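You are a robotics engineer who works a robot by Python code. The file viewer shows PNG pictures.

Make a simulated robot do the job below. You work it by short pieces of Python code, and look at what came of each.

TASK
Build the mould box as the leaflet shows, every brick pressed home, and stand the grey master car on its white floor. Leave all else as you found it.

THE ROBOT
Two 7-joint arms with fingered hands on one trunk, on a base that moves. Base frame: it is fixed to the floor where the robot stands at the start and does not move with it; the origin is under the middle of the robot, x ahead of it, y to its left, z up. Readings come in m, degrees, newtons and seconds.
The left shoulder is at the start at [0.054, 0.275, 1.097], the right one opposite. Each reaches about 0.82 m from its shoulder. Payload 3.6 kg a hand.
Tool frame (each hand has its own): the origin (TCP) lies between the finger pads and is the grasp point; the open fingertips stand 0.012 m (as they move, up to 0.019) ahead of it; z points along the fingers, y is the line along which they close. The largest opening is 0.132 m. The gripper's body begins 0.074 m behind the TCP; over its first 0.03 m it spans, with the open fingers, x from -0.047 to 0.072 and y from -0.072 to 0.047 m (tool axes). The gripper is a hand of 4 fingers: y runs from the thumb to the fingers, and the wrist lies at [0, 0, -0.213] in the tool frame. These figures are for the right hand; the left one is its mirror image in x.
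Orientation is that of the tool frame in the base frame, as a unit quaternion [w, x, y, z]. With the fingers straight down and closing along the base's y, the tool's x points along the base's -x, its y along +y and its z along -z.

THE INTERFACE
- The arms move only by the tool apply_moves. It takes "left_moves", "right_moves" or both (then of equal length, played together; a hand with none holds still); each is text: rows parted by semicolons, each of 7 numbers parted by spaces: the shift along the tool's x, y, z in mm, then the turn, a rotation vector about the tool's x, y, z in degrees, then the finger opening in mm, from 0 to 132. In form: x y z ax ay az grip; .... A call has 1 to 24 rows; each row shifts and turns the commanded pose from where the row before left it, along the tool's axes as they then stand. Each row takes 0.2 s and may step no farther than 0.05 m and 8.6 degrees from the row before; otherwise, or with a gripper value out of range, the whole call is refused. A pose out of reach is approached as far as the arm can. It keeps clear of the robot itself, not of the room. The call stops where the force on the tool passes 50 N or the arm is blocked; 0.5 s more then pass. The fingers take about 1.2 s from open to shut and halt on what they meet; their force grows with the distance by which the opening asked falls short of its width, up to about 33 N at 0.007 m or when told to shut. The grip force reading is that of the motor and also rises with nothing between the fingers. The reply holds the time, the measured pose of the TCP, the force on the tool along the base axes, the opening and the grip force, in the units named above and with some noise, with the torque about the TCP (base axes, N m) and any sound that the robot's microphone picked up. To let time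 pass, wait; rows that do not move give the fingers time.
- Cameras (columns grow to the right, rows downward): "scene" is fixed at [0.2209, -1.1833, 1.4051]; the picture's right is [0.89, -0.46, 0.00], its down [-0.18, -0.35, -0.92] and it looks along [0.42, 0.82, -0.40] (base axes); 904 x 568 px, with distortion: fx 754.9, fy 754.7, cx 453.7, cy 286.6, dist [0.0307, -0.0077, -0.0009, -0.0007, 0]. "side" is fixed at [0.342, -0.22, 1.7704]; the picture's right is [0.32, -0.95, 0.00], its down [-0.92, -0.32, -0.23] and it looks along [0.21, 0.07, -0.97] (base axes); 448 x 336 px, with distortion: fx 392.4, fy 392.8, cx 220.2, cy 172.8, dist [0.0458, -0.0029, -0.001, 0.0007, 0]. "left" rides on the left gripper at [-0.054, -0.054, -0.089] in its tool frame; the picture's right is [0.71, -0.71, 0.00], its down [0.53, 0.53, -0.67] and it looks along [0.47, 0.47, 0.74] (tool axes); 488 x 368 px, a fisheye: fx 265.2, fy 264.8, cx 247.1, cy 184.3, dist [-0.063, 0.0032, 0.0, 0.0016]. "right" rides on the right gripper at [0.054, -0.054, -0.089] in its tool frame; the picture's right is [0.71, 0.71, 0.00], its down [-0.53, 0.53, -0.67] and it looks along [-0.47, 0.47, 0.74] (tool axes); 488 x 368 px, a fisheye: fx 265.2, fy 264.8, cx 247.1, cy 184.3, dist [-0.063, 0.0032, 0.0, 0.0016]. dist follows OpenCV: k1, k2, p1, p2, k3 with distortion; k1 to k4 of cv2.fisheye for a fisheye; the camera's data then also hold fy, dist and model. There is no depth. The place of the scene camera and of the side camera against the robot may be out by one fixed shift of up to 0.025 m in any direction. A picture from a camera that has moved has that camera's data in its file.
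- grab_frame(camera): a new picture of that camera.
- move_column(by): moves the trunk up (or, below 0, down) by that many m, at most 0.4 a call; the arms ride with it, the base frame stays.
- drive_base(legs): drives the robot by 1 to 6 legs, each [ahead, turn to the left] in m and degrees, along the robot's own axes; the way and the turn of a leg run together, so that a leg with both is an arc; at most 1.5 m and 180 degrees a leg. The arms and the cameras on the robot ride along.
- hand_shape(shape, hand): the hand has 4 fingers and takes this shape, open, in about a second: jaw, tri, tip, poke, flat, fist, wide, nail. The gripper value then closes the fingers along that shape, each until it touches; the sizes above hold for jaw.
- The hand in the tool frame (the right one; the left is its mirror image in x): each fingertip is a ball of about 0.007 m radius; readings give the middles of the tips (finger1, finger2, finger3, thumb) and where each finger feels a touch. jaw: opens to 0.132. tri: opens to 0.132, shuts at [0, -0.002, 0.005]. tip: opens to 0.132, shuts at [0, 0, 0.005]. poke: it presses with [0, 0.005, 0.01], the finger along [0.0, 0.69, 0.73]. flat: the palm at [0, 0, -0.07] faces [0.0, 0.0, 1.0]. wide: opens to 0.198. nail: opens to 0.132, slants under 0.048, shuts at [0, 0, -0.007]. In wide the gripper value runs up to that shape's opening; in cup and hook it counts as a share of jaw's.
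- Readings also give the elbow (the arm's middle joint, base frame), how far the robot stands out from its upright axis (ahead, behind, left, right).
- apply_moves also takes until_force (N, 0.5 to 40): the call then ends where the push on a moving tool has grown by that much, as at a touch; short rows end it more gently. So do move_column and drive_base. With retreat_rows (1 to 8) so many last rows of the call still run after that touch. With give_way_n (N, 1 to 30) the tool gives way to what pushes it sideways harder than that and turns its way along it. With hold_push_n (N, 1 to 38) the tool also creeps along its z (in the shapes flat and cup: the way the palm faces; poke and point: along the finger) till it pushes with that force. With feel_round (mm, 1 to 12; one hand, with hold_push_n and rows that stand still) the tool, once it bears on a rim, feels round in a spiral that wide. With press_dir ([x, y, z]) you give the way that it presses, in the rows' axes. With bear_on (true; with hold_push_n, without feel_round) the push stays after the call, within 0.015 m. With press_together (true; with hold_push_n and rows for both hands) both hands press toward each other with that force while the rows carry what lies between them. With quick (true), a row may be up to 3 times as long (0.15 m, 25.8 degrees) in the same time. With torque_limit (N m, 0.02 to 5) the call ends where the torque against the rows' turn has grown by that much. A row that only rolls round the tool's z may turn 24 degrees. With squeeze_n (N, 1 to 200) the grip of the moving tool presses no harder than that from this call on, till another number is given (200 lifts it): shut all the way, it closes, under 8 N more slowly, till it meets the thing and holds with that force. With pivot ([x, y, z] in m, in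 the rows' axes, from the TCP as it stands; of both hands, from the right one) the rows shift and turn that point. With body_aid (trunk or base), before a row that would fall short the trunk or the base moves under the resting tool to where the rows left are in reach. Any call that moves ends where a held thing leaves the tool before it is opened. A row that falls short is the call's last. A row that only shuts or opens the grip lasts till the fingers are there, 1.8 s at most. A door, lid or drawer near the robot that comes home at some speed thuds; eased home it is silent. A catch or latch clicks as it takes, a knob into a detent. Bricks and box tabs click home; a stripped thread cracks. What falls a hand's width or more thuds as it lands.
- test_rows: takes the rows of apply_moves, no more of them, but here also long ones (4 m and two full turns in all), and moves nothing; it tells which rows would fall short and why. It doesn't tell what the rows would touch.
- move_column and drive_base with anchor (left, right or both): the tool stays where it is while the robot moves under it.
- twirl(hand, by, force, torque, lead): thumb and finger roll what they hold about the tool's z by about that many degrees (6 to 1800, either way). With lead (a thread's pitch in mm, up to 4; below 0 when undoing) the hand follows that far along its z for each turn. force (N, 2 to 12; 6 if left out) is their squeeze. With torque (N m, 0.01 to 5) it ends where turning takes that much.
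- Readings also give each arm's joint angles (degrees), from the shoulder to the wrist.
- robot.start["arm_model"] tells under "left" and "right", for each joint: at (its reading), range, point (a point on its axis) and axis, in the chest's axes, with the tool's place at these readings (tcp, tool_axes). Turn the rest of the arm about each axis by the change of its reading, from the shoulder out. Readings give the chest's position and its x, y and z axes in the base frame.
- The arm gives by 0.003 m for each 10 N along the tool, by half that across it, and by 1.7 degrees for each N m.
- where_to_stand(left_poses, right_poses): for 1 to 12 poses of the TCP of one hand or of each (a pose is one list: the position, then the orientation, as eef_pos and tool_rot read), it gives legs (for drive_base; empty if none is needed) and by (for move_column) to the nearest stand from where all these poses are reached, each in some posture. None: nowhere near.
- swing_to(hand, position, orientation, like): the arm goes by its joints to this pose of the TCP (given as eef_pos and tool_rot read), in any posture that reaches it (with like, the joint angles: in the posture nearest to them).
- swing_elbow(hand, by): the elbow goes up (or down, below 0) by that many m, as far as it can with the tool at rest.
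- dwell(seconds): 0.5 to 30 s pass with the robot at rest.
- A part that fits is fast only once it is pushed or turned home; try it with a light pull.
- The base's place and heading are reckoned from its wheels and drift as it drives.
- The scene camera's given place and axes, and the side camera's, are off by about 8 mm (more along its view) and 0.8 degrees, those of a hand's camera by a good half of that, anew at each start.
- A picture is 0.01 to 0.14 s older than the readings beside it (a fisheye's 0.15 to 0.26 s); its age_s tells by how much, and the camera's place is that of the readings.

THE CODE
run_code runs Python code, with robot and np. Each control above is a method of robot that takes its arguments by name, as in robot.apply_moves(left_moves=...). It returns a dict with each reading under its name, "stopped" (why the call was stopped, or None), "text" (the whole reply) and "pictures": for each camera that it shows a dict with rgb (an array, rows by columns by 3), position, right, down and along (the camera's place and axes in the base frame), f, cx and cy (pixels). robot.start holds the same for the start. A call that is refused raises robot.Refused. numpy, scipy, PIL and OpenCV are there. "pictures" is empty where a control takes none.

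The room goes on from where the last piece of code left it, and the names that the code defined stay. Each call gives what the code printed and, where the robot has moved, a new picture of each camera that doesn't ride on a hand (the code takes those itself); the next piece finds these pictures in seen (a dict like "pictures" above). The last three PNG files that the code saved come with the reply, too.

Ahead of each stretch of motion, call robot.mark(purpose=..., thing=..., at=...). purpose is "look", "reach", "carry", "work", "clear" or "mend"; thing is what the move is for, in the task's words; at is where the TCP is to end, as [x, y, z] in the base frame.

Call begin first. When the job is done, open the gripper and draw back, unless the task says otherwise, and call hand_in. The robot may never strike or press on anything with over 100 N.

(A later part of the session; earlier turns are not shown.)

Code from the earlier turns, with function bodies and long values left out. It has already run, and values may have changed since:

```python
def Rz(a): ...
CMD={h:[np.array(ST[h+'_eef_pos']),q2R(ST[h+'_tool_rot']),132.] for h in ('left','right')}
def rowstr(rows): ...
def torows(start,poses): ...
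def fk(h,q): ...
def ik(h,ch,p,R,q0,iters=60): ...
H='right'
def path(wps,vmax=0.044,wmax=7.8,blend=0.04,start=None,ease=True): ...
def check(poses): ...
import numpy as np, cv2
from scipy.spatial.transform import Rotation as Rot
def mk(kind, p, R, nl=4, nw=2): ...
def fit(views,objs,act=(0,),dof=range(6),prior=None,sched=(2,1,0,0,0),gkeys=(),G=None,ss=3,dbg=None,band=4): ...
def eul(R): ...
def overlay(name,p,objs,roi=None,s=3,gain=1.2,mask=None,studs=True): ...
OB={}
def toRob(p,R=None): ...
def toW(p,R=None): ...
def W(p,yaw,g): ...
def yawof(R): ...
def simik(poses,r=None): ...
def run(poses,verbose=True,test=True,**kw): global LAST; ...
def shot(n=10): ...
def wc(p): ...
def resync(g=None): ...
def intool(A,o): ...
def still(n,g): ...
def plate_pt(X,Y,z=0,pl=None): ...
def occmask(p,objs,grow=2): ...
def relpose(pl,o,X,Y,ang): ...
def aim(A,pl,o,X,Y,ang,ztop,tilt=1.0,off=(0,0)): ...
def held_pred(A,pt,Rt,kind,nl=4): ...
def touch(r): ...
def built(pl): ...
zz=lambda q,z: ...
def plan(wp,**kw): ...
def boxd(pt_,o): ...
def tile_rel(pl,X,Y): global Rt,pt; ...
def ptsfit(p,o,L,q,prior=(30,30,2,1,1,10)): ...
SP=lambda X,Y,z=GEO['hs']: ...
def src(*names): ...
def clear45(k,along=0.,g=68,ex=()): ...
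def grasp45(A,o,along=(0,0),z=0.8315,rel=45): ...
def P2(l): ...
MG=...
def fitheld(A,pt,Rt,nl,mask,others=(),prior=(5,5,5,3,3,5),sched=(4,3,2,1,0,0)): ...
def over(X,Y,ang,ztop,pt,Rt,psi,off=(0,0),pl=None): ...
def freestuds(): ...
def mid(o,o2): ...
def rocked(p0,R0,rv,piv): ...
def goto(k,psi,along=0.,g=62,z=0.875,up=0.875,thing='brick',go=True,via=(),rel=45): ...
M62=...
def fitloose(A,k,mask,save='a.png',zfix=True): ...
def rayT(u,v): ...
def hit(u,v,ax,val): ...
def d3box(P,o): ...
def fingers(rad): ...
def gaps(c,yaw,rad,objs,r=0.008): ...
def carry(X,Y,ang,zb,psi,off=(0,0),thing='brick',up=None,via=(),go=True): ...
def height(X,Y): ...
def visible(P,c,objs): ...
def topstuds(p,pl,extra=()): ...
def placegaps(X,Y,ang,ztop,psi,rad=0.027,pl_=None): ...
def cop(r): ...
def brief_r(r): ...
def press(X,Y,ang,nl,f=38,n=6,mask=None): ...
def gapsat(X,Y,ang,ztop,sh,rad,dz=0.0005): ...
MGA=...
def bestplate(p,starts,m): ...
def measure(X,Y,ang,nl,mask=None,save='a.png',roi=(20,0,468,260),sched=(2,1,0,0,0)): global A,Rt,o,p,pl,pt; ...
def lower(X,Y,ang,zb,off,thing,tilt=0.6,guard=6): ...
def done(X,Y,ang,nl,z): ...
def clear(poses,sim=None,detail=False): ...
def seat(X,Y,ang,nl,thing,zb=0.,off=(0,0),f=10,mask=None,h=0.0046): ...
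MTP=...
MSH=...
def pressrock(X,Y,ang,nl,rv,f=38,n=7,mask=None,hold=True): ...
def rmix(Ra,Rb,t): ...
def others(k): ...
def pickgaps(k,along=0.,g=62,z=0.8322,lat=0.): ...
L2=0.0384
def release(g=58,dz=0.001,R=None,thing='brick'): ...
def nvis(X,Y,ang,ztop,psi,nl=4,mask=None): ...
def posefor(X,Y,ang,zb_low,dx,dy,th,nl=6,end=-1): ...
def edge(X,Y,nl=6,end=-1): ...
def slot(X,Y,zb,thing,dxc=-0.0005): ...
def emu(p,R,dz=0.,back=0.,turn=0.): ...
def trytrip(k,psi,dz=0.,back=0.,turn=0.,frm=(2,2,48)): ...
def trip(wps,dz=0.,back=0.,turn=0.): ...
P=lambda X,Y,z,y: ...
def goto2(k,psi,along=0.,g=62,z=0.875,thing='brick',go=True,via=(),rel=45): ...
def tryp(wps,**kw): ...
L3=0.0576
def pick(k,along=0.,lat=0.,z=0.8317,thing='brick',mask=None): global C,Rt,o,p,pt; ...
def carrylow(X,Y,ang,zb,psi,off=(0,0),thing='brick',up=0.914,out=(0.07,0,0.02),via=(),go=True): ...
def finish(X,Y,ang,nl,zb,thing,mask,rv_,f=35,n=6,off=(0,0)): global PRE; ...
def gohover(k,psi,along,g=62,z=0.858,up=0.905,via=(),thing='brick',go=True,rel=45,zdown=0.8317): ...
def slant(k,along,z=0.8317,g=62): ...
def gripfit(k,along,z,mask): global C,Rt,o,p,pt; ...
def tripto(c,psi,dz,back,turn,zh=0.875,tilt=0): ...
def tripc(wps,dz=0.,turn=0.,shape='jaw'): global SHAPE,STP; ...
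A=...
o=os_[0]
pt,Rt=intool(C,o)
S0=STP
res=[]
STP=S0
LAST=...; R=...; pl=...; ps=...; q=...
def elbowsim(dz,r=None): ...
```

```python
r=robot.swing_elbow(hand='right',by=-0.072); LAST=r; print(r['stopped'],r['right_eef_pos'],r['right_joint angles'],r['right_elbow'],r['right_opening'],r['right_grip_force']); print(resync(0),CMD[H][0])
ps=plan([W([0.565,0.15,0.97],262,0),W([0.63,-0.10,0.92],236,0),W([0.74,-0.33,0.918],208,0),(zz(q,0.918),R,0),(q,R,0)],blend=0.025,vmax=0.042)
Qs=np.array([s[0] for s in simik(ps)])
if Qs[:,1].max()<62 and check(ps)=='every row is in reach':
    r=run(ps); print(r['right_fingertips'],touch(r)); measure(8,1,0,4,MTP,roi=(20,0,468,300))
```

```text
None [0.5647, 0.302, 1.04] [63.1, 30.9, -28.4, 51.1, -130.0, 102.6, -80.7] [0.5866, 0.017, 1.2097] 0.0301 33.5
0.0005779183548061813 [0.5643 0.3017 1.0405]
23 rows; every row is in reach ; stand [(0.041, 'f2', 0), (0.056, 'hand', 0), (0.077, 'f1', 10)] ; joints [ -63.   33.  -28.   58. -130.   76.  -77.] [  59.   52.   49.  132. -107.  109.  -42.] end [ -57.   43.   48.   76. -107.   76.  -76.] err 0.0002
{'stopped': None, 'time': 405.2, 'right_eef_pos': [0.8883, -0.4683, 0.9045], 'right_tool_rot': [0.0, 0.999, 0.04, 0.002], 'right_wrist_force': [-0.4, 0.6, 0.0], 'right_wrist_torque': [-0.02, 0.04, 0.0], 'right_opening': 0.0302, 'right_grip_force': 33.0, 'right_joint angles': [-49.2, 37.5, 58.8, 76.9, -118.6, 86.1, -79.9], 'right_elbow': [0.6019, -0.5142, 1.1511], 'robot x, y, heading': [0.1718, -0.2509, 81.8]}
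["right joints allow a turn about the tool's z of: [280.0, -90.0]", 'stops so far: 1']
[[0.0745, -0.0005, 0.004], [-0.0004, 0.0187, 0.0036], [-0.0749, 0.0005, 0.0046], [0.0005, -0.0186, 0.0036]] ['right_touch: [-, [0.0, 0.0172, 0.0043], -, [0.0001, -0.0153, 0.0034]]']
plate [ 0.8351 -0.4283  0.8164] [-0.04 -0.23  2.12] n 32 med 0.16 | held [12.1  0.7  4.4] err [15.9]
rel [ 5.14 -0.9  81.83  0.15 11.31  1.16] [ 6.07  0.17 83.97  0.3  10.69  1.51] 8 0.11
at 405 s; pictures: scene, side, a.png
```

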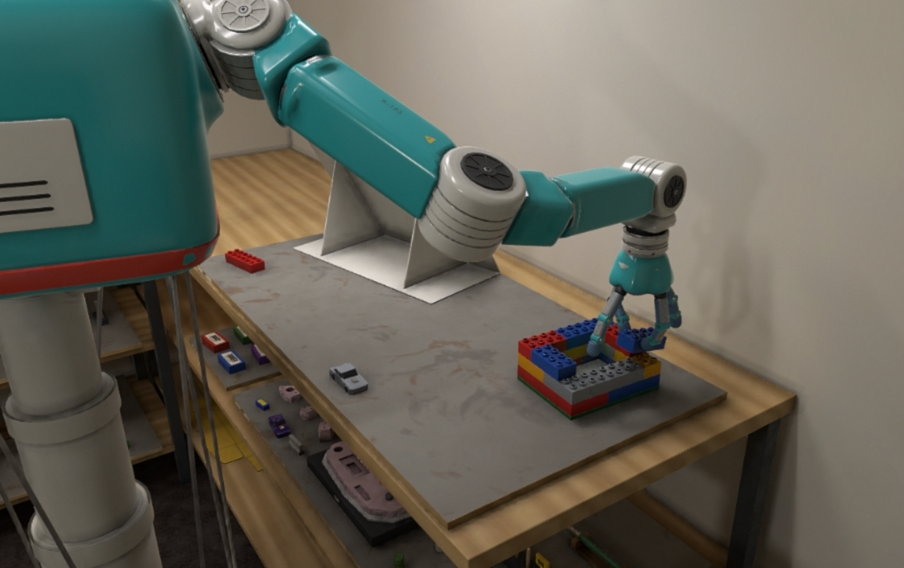

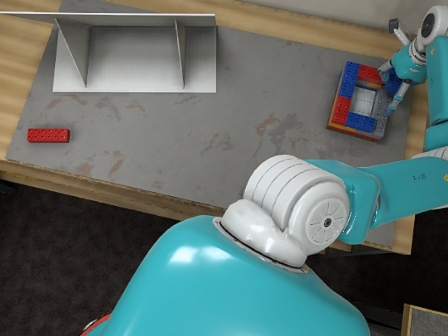

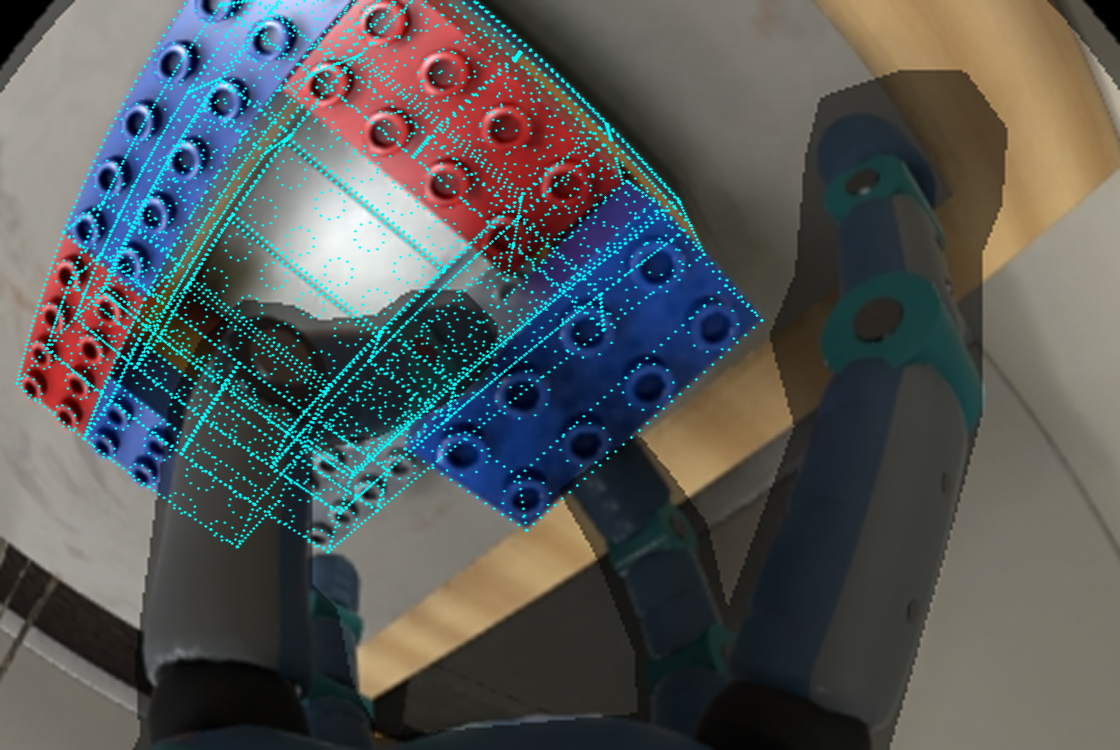

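```python
def levelled(A,o,X,Y,ang):
    d,rv=relpose(pl,o,X,Y,ang); pt_,Rt_=intool(A,o); _,Rpl=intool(A,pl); piv=np.array([0,pt_[1],0.0038])
    dR=Rot.from_rotvec(-Rpl.apply([0,rv[1],0]),degrees=True)
    return held_pred(A,piv+dR.apply(pt_-piv),dR*Rt_,'brick',o['nl'])
o_t=o; o=levelled(A,o_t,8,1,0); print(relpose(pl,o,8,1,0)); pt,Rt=intool(A,o); print(pt*1e3)
q,R=aim(A,pl,o,8,1,0,0.0192+L2+0.0052,tilt=0.6,off=(0.0003,-0.0016)); p0=CMD[H][0]; print(p0,q,yawof(R))
robot.mark(purpose='carry',thing='blue 2x4 brick',at=list(map(float,q)))
zs=[p0[2]-0.001]+list(np.linspace(p0[2]-0.001,q[2],4)[1:])+[q[2]]
r=run([(zz(q,z_),R,0) for z_ in zs],until_force=4,verbose=False); print(r['stopped'],r['right_eef_pos'],r['right_wrist_force'],r['right_wrist_torque'],r['right_opening'],r['right_grip_force'],r['right_fingertips'],touch(r))
if r['short']: resync(0)
measure(8,1,0,4,MTP,roi=(20,0,468,300),sched=(4,3,2,1,0))
```

```text
(array([ 5.4997, -0.3662, 85.232 ]), array([0.0969, 0.0005, 1.3443]))
[11.9878  0.6505  2.0361]
[ 0.887  -0.4673  0.9038] [ 0.8819 -0.4685  0.8814] -176.69408560048203
None [0.883, -0.4686, 0.8813] [0.2, 0.5, 1.2] [0.03, -0.05, -0.01] 0.0303 33.4 [[0.0745, -0.0005, 0.004], [-0.0004, 0.0187, 0.0036], [-0.0749, 0.0005, 0.0046], [0.0005, -0.0186, 0.0036]] ['right_touch: [-, [0.0009, 0.0172, 0.0036], -, [-0.0006, -0.0152, 0.0037]]']
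plate [ 0.8352 -0.4284  0.8145] [ 0.05 -0.2   2.06] n 33 med 0.18 | held [12.3  0.2  2.1] err [14.1]
rel [ 0.18 -1.32 64.    0.43  3.81  0.51] [ 0.31 -1.17 64.62  0.12  4.21  0.29] 8 0.06
at 407 s; pictures: scene, side, a.png
```

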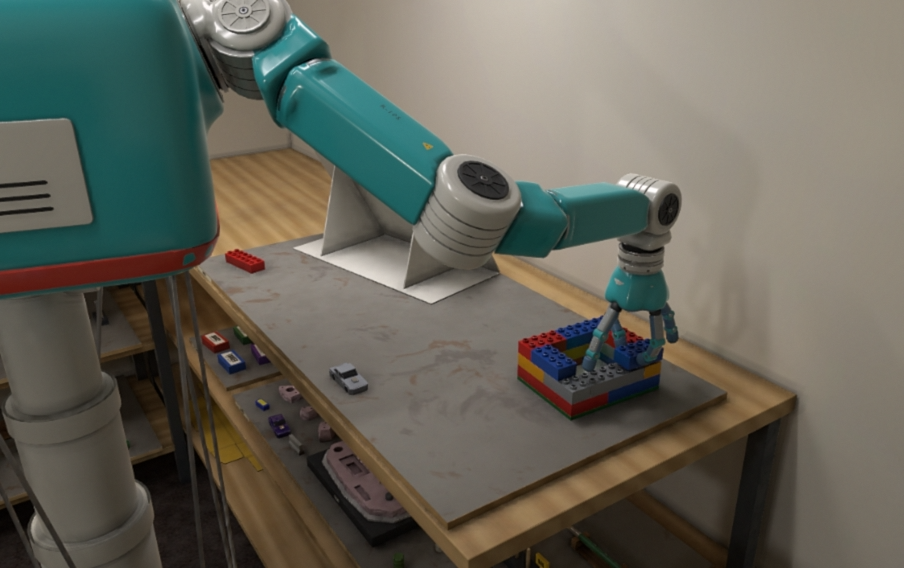

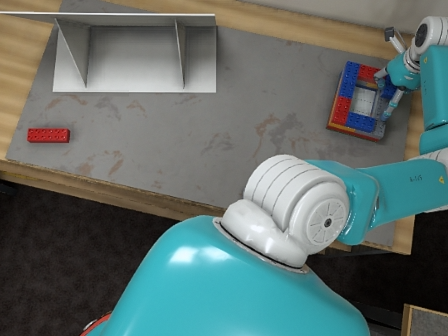

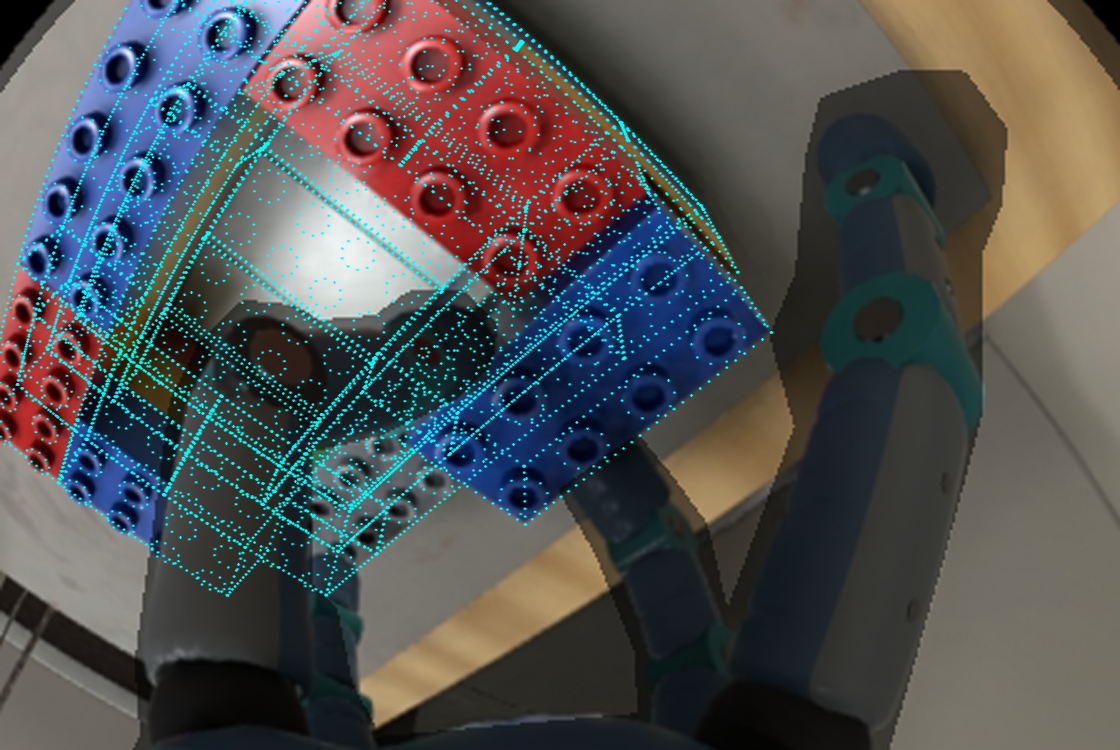

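```python
o_t=o; o=levelled(A,o_t,8,1,0); print(relpose(pl,o,8,1,0)); pt,Rt=intool(A,o)
seat(8,1,0,4,'blue 2x4 brick',zb=L2,mask=MTP,h=0.0050,f=10,off=(0,-0.0001)); PRE=list(CMD[H]); print(LAST['right_fingertips'],touch(LAST))
```

```text
(array([ 0.1016, -1.2525, 65.1596]), array([0.2566, 0.    , 0.4066]))
slid [-0.1, 0.3, 4.0]
None t 408.6 [0.8823, -0.4679, 0.879] cmd [ 0.882  -0.4675  0.8752] F [0.5, -0.8, 9.4] T [0.01, -0.07, 0.03] cop [14.2  4.2] brick at [12.1  0.4] []
plate [ 0.8354 -0.4276  0.8177] [ 0.18 -0.17  1.74] n 33 med 0.18 | held [12.1  0.3  0.6] err [14.4]
rel [-1.02 -1.1  61.63  0.69 -0.69  0.15] [-0.97 -1.03 62.2  -0.05 -0.28 -0.06] 8 0.1
[[0.0745, -0.0005, 0.004], [-0.0004, 0.0187, 0.0036], [-0.0749, 0.0005, 0.0046], [0.0005, -0.0186, 0.0036]] ['right_touch: [-, [0.0002, 0.0168, 0.0037], -, [-0.0001, -0.0143, 0.0041]]']
at 409 s; pictures: scene, side, a.png
```

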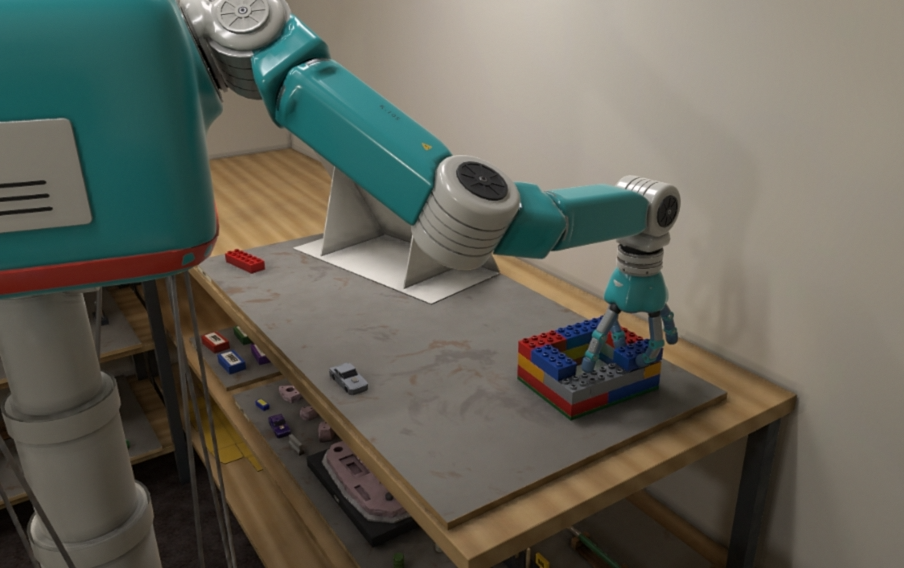

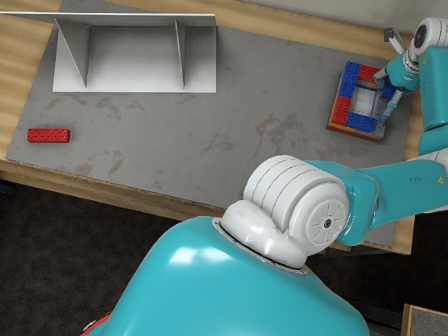

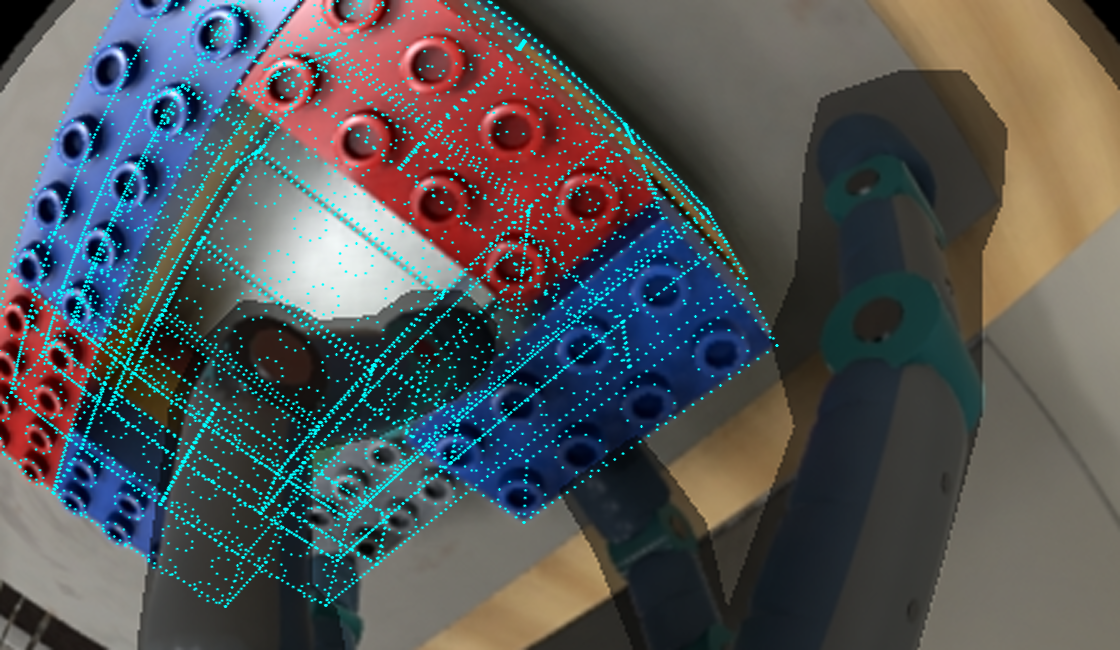

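```python
q,R=aim(A,pl,o,8,1,0,0.0192+L2+0.0050,tilt=0.,off=(0,0)); q[2]+=LAST['right_eef_pos'][2]-CMD[H][0][2]-0.0004; p0=CMD[H][0]; print(p0,q)
robot.mark(purpose='work',thing='blue 2x4 brick',at=list(map(float,q-[0,0,0.005])))
r=run([(zz(p0,q[2]),R,0),(q,R,0),(q,R,0)],verbose=False); print(r['right_eef_pos'],r['right_wrist_force'],r['right_wrist_torque']); measure(8,1,0,4,MTP,save=None)
```

```text
[ 0.882  -0.4675  0.8752] [ 0.883  -0.4664  0.8793]
[0.8822, -0.4664, 0.8786] [0.7, -0.8, 2.0] [-0.01, -0.03, 0.01]
plate [ 0.835  -0.4267  0.8161] [ 0.18 -0.08  2.04] n 33 med 0.16 | held [12.1  0.2  0.8] err [14.5]
rel [-0.6  -0.23 61.85  0.51 -0.81 -0.4 ] [-0.63 -0.28 62.21 -0.05 -0.22 -0.61] 8 0.09
at 409 s; pictures: scene, side
```

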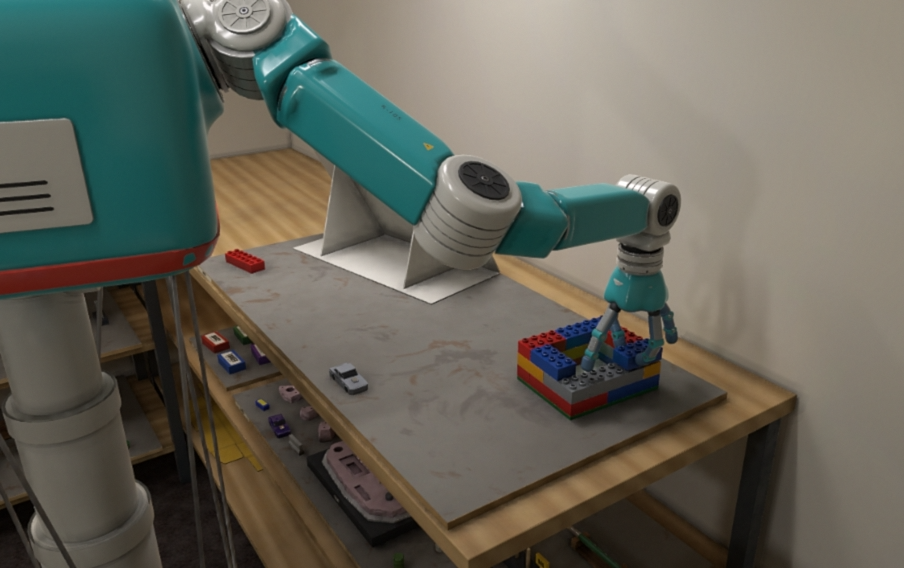

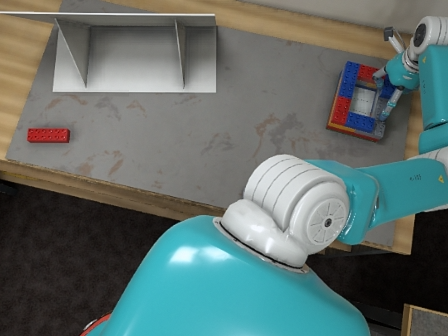

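```python
seat(8,1,0,4,'blue 2x4 brick',zb=L2,mask=MTP,h=0.0050,f=11,off=(0.0001,0)); PRE=list(CMD[H]); print(LAST['right_fingertips'],touch(LAST))
```

```text
None t 410.8 [0.8833, -0.4669, 0.8789] cmd [ 0.8837 -0.4658  0.8739] F [-3.0, -1.5, 9.7] T [-0.01, -0.03, 0.04] cop [11.3 -1.1] brick at [12.1  0.5] []
plate [ 0.8354 -0.4283  0.8177] [-0.02 -0.26  2.12] n 34 med 0.16 | held [11.8  0.   0.3] err [14.4]
rel [ 0.13  0.4  60.56 -0.02 -0.44  0.34] [ 0.15  0.41 60.99 -0.75  0.06  0.12] 8 0.09
[[0.0745, -0.0005, 0.004], [0.0005, 0.0185, 0.0026], [-0.0749, 0.0005, 0.0046], [0.0005, -0.0186, 0.0036]] ['right_touch: [-, [0.0002, 0.0161, 0.0032], -, [0.0003, -0.0149, 0.004]]']
at 411 s; pictures: scene, side, a.png
```

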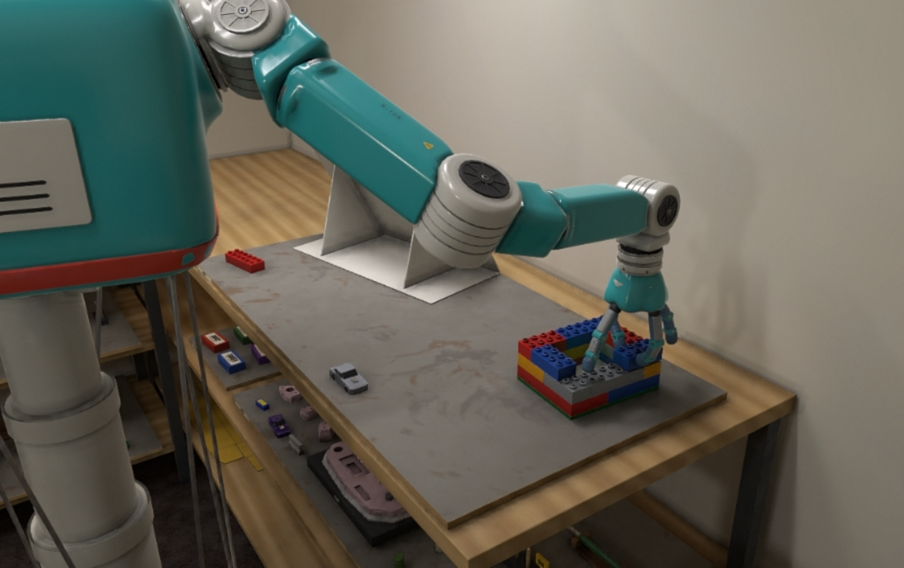

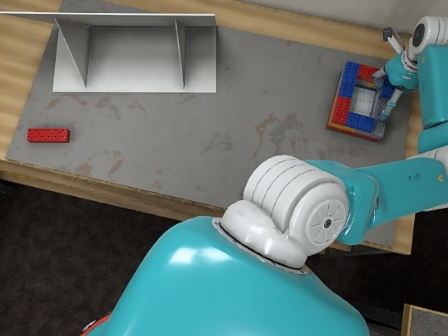

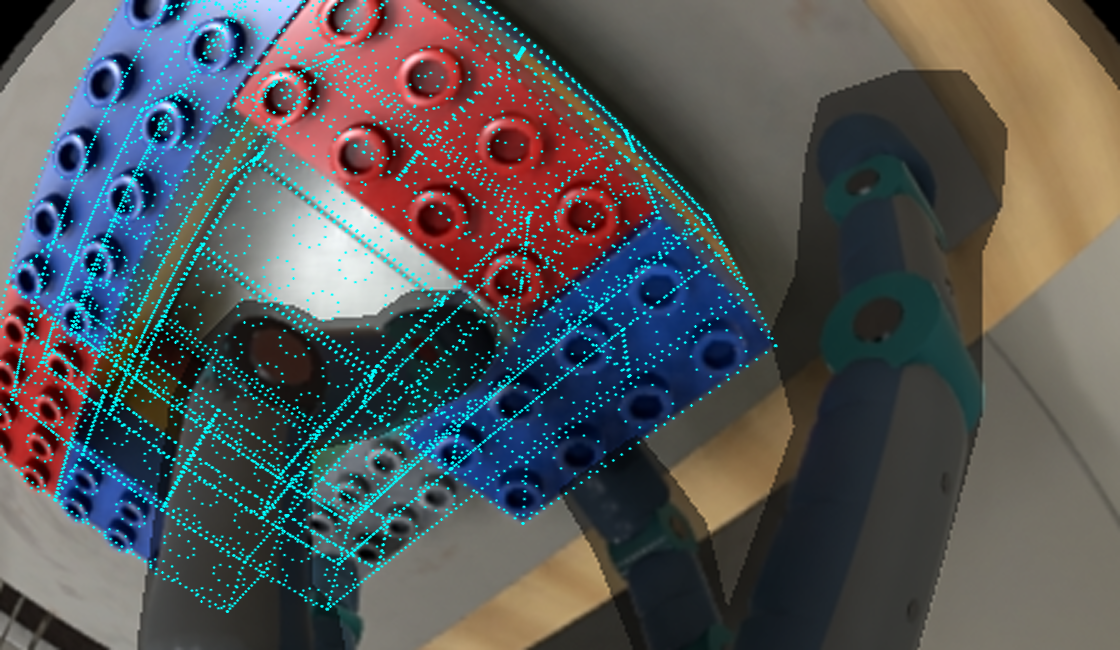

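```python
p0,R0,_=CMD[H]; qc=p0+R0.apply([pt[0],pt[1]*0,0]); q1=np.r_[p0[:2]+[-0.0004,-0.0003],LAST['right_eef_pos'][2]+0.0006]
robot.mark(purpose='clear',thing='blue 2x4 brick',at=list(map(float,q1+[0,0,0.022])))
r=run([(q1,R0,0),(q1,R0,42)],verbose=False); print(r['right_eef_pos'],r['right_wrist_force'],r['right_opening'],r['right_fingertips'],touch(r))
ztop=q1[2]-0.0005   # brick top now
qc=np.r_[qc[:2]+[-0.0004,-0.0003],ztop+0.0225]
robot.mark(purpose='reach',thing='blue 2x4 brick',at=list(map(float,qc-[0,0,0.008])))
r=run([(q1+[0,0,0.012],R0,42),(zz(0.75*q1+0.25*qc,qc[2]),R0,42),(qc,R0,42),(qc,R0,0)],verbose=False); print(r['right_eef_pos'],r['right_wrist_force'],r['right_opening'],r['right_fingertips'],touch(r))
A=shot(); p=wc(A); b=dict(pl,p=zz(pl['p'],0.8165)); ob=mk('brick',plate_pt(8,1,L3+0.003,pl),pl['R'],4)
pl,inf=bestplate(p,[b]+[dict(b,p=b['p']+d) for d in ([0,0,-.002],[0,0,.002],[.002,0,0],[-.002,0,0],[0,.002,0],[0,-.002,0])],MSH|occmask(p,[ob]))
ob=mk('brick',plate_pt(8,1,L3+0.003,pl),pl['R'],4); os_,i1=fit([(p,MSH)],[ob]+built(pl)+[pl],act=(0,),prior=(3,3,3,3,3,3),sched=(2,1,0,0,0)); o=os_[0]
print(np.round(pl['p'],4),inf['n'],relpose(pl,o,8,1,0),'in tool',np.round(intool(A,o)[0]*1e3,1)); overlay('a.png',p,[o],roi=(20,0,468,300),s=2.5,mask=MSH)
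```

```text
[0.8823, -0.4663, 0.8788] [-0.6, 0.3, 0.3] 0.0413 [[0.0896, 0.0005, -0.0041], [0.0, 0.0255, 0.0048], [-0.0879, 0.0003, -0.0023], [0.0004, -0.0258, 0.0049]] []
[0.895, -0.4647, 0.9025] [0.4, 0.6, -0.1] 0.0001 [[0.091, -0.0001, -0.0052], [-0.0001, 0.0026, 0.0039], [-0.0941, -0.0005, -0.0078], [0.0002, -0.0037, 0.0048]] []
[ 0.8347 -0.4279  0.8163] 32 (array([-0.5351, -0.7215, 58.6998]), array([-1.5236, -0.7319,  0.3083])) in tool [-0.5  0.8 26.5]
at 416 s; pictures: scene, side, a.png
```

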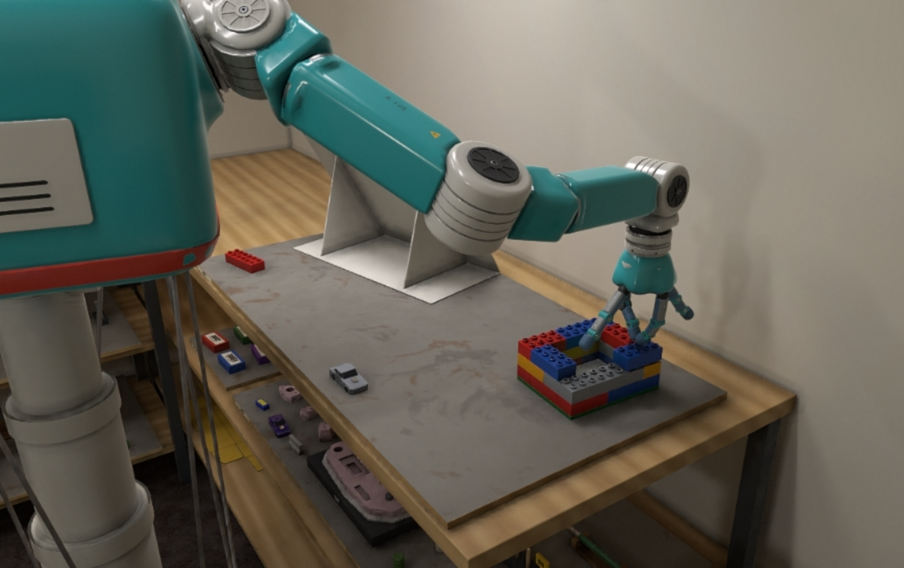

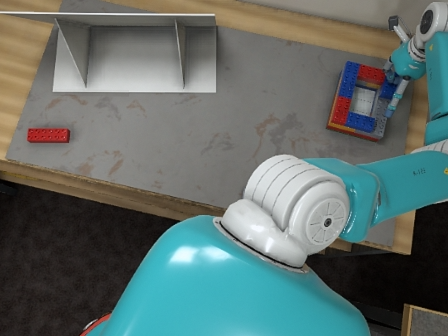

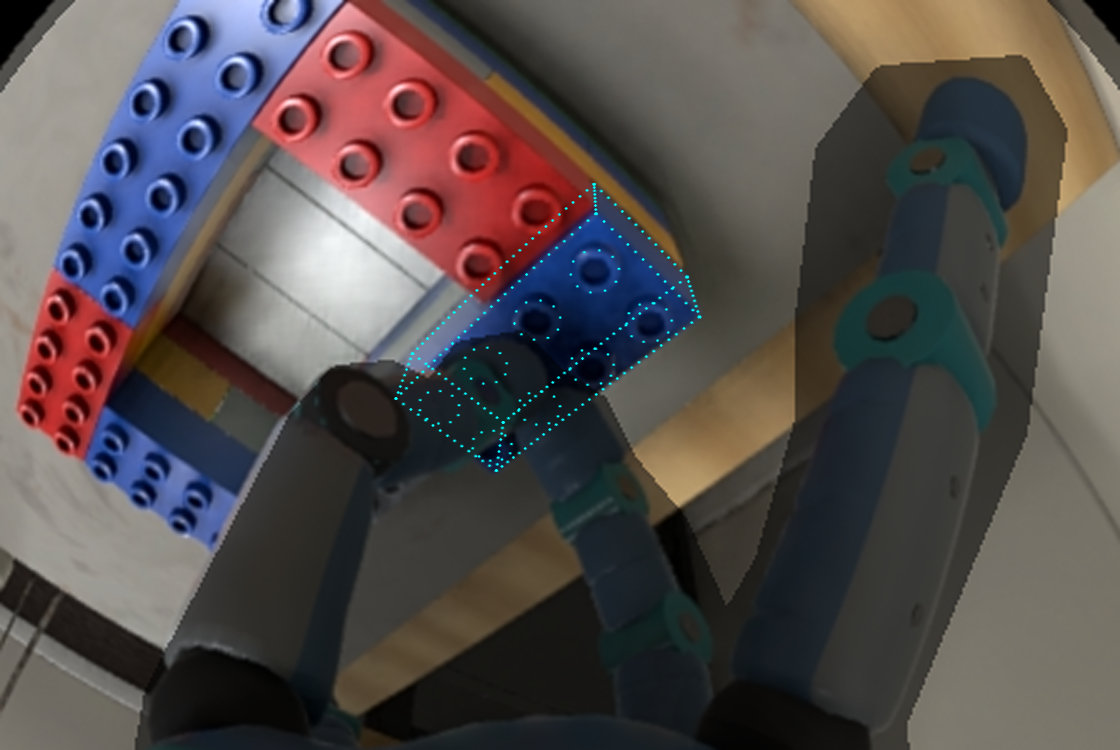

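```python
p0,R0,_=CMD[H]; q=zz(p0,ztop+0.0165); robot.mark(purpose='work',thing='blue 2x4 brick',at=list(map(float,zz(q,ztop+0.010))))
r=run([(q,R0,0)]*3,hold_push_n=6,verbose=False); resync(0); print(r['stopped'],r['right_eef_pos'],r['right_wrist_force'],r['right_wrist_torque'],touch(r))
r=run(still(6,0),hold_push_n=35,verbose=False); resync(0); print(r['stopped'],r['right_eef_pos'],r['right_wrist_force'],r['right_wrist_torque'],r['right_fingertips'],touch(r),[l for l in r['text'].split('\n') if 'heard' in l])
def topcheck(X,Y,ang,nl,z,mask):
    global A,p,pl,o
    A=shot(); p=wc(A); b=dict(pl,p=zz(pl['p'],0.8165)); ob=mk('brick',plate_pt(X,Y,z,pl),pl['R']*Rz(ang),nl)
    pl,inf=bestplate(p,[b]+[dict(b,p=b['p']+d) for d in ([0,0,-.002],[0,0,.002],[.002,0,0],[-.002,0,0],[0,.002,0],[0,-.002,0])],mask|occmask(p,[ob]))
    ob=mk('brick',plate_pt(X,Y,z,pl),pl['R']*Rz(ang),nl); os_,i1=fit([(p,mask)],[ob]+built(pl)+[pl],act=(0,),prior=(1,1,3,3,3,1),sched=(2,1,0,0,0)); o=os_[0]
    print(np.round(pl['p'],4),inf['n'],relpose(pl,o,X,Y,ang),'in tool',np.round(intool(A,o)[0]*1e3,1)); overlay('a.png',p,[o],roi=(20,0,468,300),s=2.5,mask=mask)
topcheck(8,1,0,4,L3+0.001,MSH)
```

```text
None [0.896, -0.4649, 0.8937] [0.3, 0.1, 7.0] [-0.03, 0.0, 0.01] []
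None [0.8965, -0.4627, 0.8889] [-4.9, 0.6, 34.2] [-0.21, 0.02, 0.0] [[0.0848, 0.0003, -0.0003], [0.0, 0.003, 0.004], [-0.084, -0.0005, -0.0003], [-0.0005, -0.0022, 0.0023]] [] ['heard: click']
[ 0.8356 -0.4268  0.8177] 31 (array([-0.2248, -0.2199, 57.2842]), array([ 0.1547,  0.3927, -0.0925])) in tool [-1.1  1.1 14.3]
at 418 s; pictures: scene, side, a.png
```

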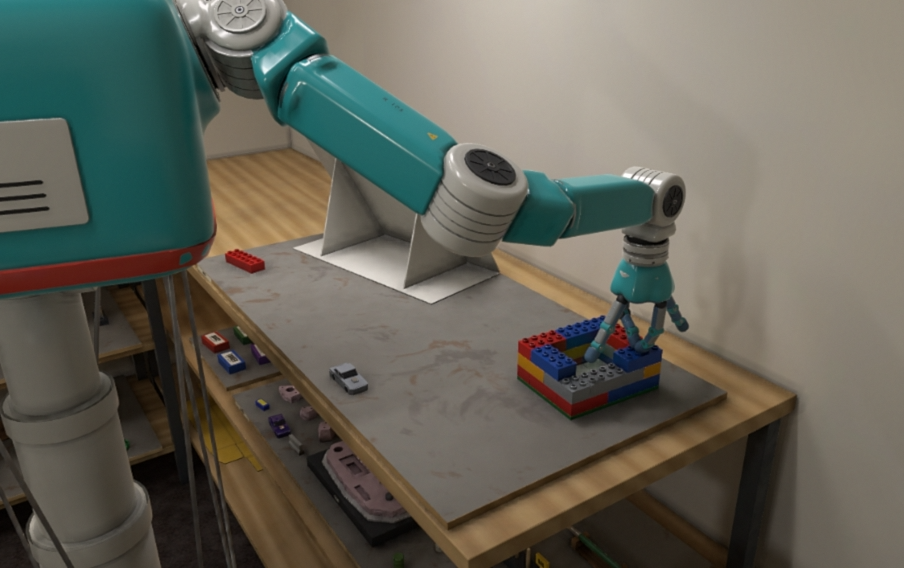

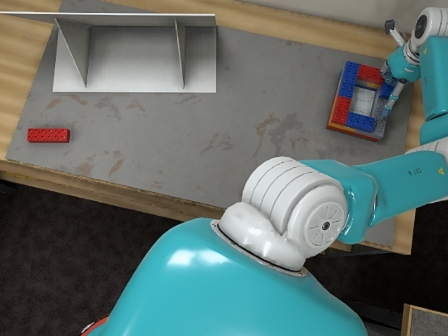

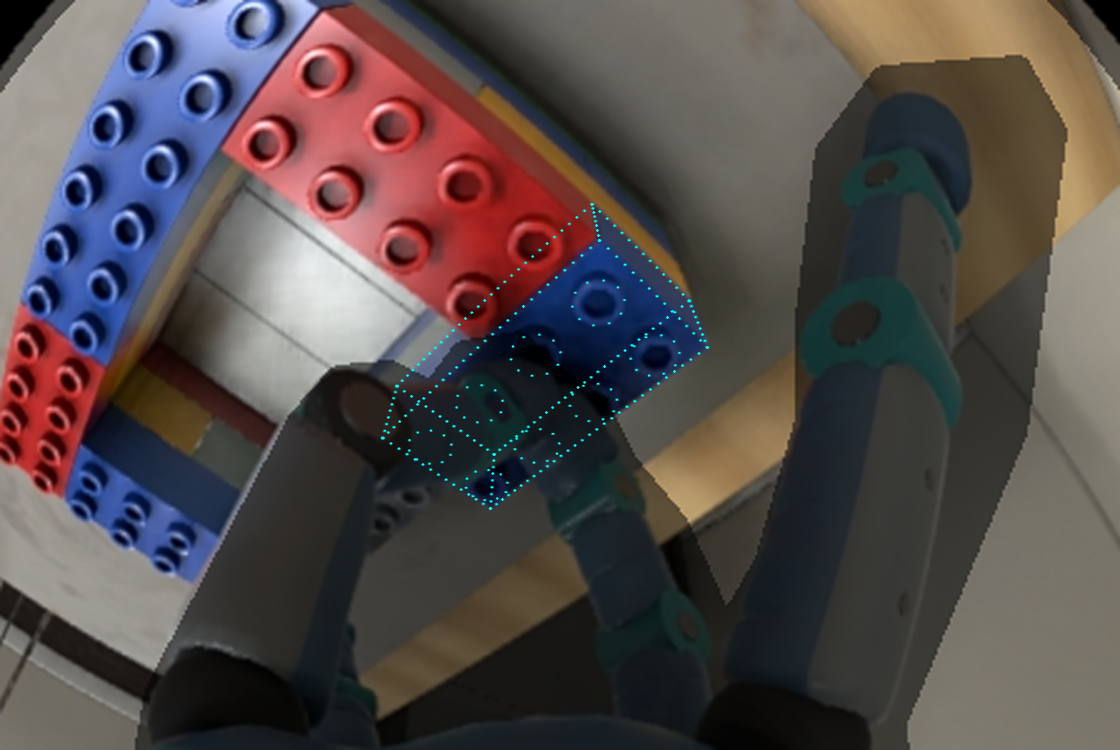

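```python
done(8,1,0,4,L3); r6=OB['r6b']
for psi,m in ((227.6,MG),(137.6,MGA),(47.6,MG)):
    print(psi,len(nvis(3+18.5/16*0,1,0,L3+0.028,psi,6,m)),len(nvis(3,1,0,L3+0.004,psi,6,m)))
for sh in (15,16.5,18.5):
    print(sh,gapsat(3,1,0,L3,(sh,0),0.027)[:2],gapsat(3,1,0,L3,(sh,0),0.036)[:2])
for psi in (154,64):
    c6=r6['p']+r6['R'].apply([0.0185,0,0]); p0,R0,_=CMD[H]; st=(zz(p0,0.915),R0,62)
    ps=[(zz(p0,0.895),R0,0),st]+path([W([0.76,-0.34,0.915],183+(psi-183)*0.3,62),W([0.63,-0.10,0.90],183+(psi-183)*0.7,62),W([0.53,0.2,0.885],psi,62),W(zz(c6,0.872),psi,62)],start=st,blend=0.02,vmax=0.042); sim=simik(ps); Qs=np.array([s[0] for s in sim])
    SHAPE='jaw'; print(psi,len(ps),check(ps+[W(zz(c6,0.8317),psi,62)]),clear(ps,sim),np.round(Qs.min(0)),np.round(Qs.max(0)),np.round(Qs[-1])); SHAPE='tip'
```

```text
227.6 19 20
137.6 18 16
47.6 9 11
15 [('f2', 'B17', -0.8), ('f3', 'B19', 4.5)] [('f2', 'B17', -4.9), ('f3', 'B19', 4.4)]
16.5 [('f2', 'B17', 0.4), ('f3', 'B19', 3.3)] [('f2', 'B17', -3.6), ('f3', 'B19', 3.5)]
18.5 [('f3', 'B19', 1.9), ('th', 'B19', 1.9)] [('f2', 'B17', -1.8), ('f3', 'B19', 2.5)]
154 23 every row is in reach [(0.063, 'cam', 20), (0.102, 'fore', 22), (0.105, 'f1', 22)] [ -51.   14.  -11.   52. -157.   84.  -80.] [  45.   40.   58.  130. -117.  112.   32.] [  45.   14.  -11.   52. -157.   93.   29.]
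64 24 every row is in reach [(0.1, 'th', 15), (0.102, 'fore', 23), (0.109, 'hand', 23)] [ -50.   12.   -8.   52. -161.   84.  -80.] [  44.   40.   58.  130. -117.  112.  119.] [  44.   12.   -8.   52. -161.   93.  118.]
at 418 s; pictures: scene, side
```

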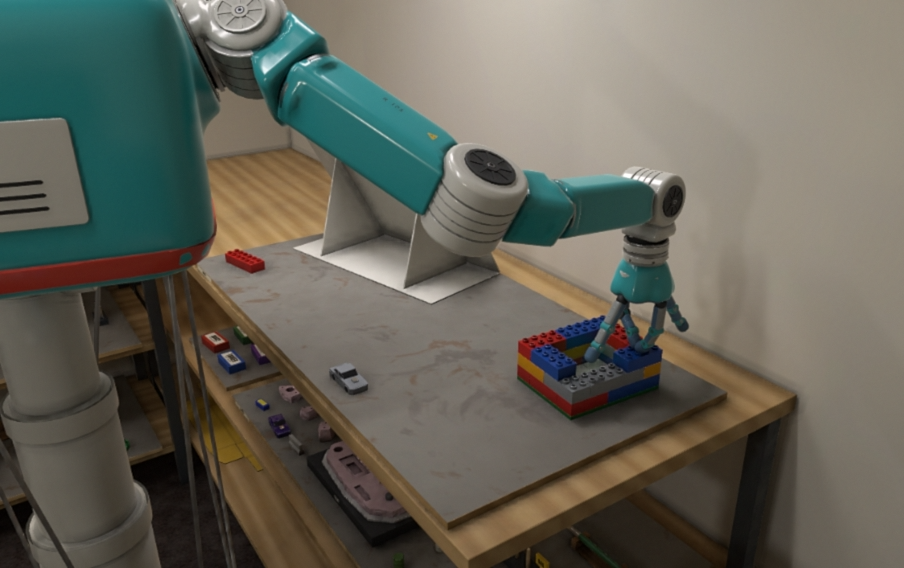

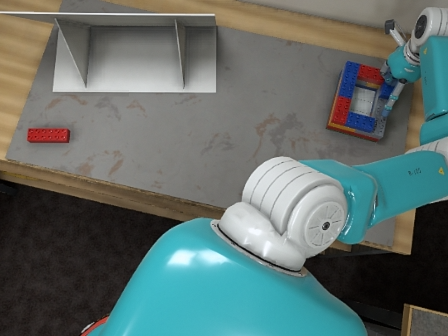

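```python
psi=154; c6=r6['p']+r6['R'].apply([0.0185,0,0]); p0,R0,_=CMD[H]; pa=np.array(LAST['right_eef_pos'])
robot.mark(purpose='clear',thing='blue 2x4 brick',at=list(map(float,zz(p0,0.915))))
r=run([(zz(p0,0.890),R0,0),(zz(p0,0.902),R0,0),(zz(p0,0.915),R0,0)],verbose=False); print(r['right_eef_pos'],r['right_wrist_force'])
robot.mark(purpose='reach',thing='red 2x6 brick',at=list(map(float,toRob(zz(c6,0.8317)))))
LAST=robot.hand_shape(shape='jaw',hand='right'); SHAPE='jaw'; CMD[H][2]=132
ps=plan([W([0.76,-0.34,0.915],183+(psi-183)*0.3,80),W([0.63,-0.10,0.90],183+(psi-183)*0.7,62),W([0.53,0.2,0.885],psi,62),W(zz(c6,0.870),psi,62)],blend=0.02,vmax=0.042)
r=run(ps); A=shot(); o=OB['r6b']=fitloose(A,'r6b',M62)
```

```text
[0.8951, -0.4637, 0.9156] [0.9, -0.6, 0.3]
21 rows; every row is in reach ; stand [(0.063, 'cam', 18), (0.102, 'fore', 20), (0.104, 'f1', 20)] ; joints [ -52.   14.  -13.   51. -157.   87.  -72.] [  45.   38.   57.  130. -117.  112.   33.] end [  45.   14.  -13.   51. -157.   92.   30.] err 0.0002
{'stopped': None, 'time': 425.1, 'right_eef_pos': [0.5112, 0.2632, 0.8699], 'right_tool_rot': [0.0, 0.976, -0.219, 0.001], 'right_wrist_force': [-0.3, 0.6, 0.5], 'right_wrist_torque': [-0.02, 0.01, 0.02], 'right_opening': 0.0614, 'right_grip_force': 0.1, 'right_joint angles': [48.5, 23.5, -34.7, 52.8, -135.2, 86.6, 39.7], 'right_elbow': [0.5621, -0.0188, 1.1231], 'robot x, y, heading': [0.1718, -0.251, 81.8]}
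["right joints allow a turn about the tool's z of: [140.0, -220.0]", 'stops so far: 1']
r6b [0.5064 0.278  0.83  ] [  0.    0.  -71.2] shift [ 1.   0.3 -1.1] last [0.04 0.   0.08 0.   0.   0.01] [15.3]
at 425 s; pictures: scene, side, a.png
```

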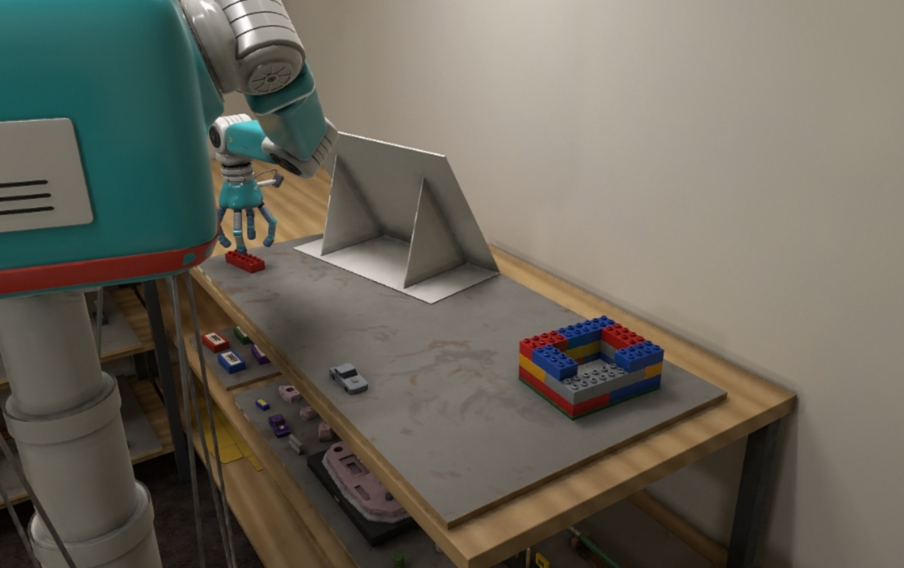

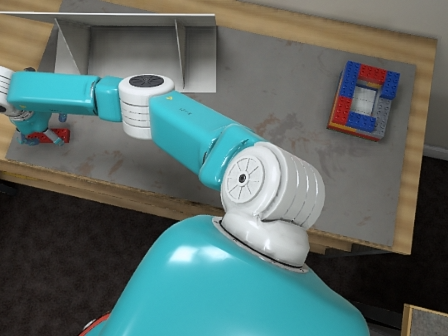

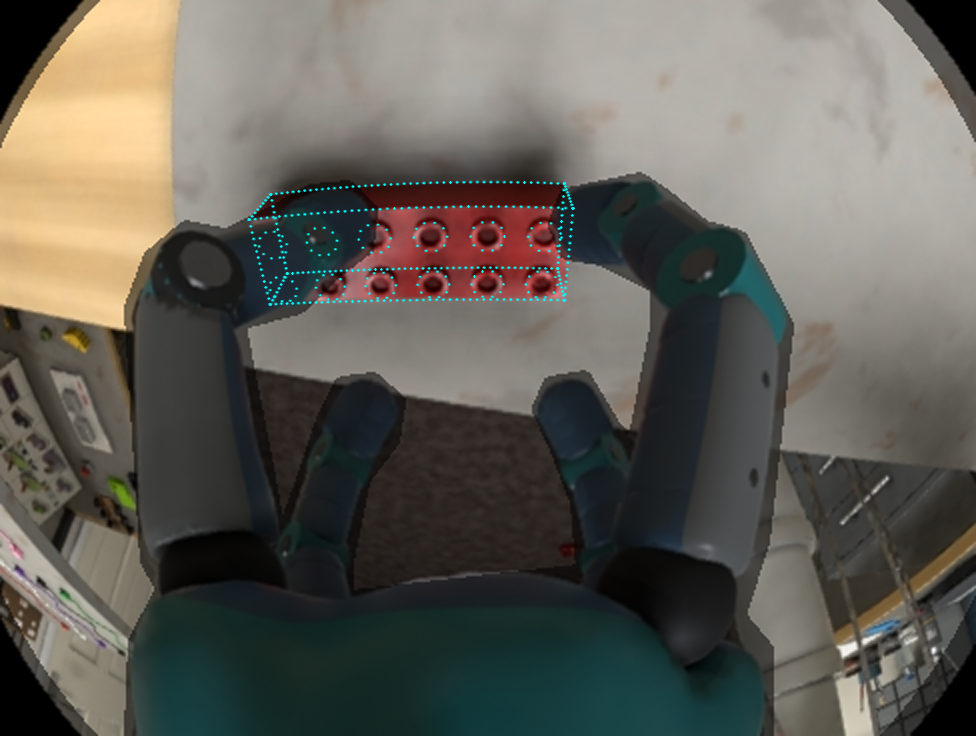

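```python
ok=pick('r6b',0.0182,0.,0.8317,'red 2x6 brick',MG); print(ok); pl=OB['plate']
ps=carry(3,1,0,L3+0.009,227.6,off=(-0.0013,-0.0013),thing='red 2x6 brick',up=0.90,via=[W([0.63,-0.10,0.905],185,0),W([0.72,-0.30,0.918],208,0)],go=False)
print([np.round(toW(x[0]),3).tolist() for x in ps])
```

```text
None [0.5108, 0.2651, 0.8334] [0.4, -0.6, 0.0] []
0.0423 33.0 [-0.5, -0.3, 1.6] [[0.0273, -0.0005, 0.0049], [-0.0002, 0.0274, 0.0046], [-0.0294, 0.0, 0.0044], [0.0, -0.0257, 0.0047]] ['right_touch: [[0.0259, 0.0027, 0.0054], [0.003, 0.0252, 0.0048], [-0.027, -0.0022, 0.0054], [-0.0028, -0.0237, 0.0049]]']
held [-12.4 -11.3   2.9] [-0.11 -0.02 -0.12  0.04  0.07 -0.06] [22.9]
True
24 rows; every row is in reach ; stand [(0.068, 'cam', 3), (0.088, 'upper', 5), (0.093, 'fore', 6)] ; joints [ -63.   21.  -36.   46. -135.   56. -113.] [  49.   84.   49.  131. -110.   97.   42.] end [ -63.   35.   49.   91. -110.   76. -113.] yaw -132.9
[[0.511, 0.261, 0.848], [0.511, 0.261, 0.867], [0.514, 0.253, 0.898], [0.525, 0.219, 0.901], [0.537, 0.182, 0.901], [0.549, 0.144, 0.902], [0.562, 0.106, 0.902], [0.574, 0.069, 0.903], [0.586, 0.032, 0.903], [0.599, -0.005, 0.904], [0.611, -0.042, 0.904], [0.623, -0.079, 0.905], [0.637, -0.116, 0.906], [0.653, -0.151, 0.908], [0.669, -0.187, 0.911], [0.685, -0.222, 0.913], [0.701, -0.258, 0.915], [0.717, -0.294, 0.917], [0.736, -0.329, 0.915], [0.756, -0.362, 0.912], [0.775, -0.396, 0.908], [0.795, -0.43, 0.905], [0.814, -0.464, 0.902], [0.821, -0.476, 0.906]]
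at 427 s; pictures: scene, side, a.png
```

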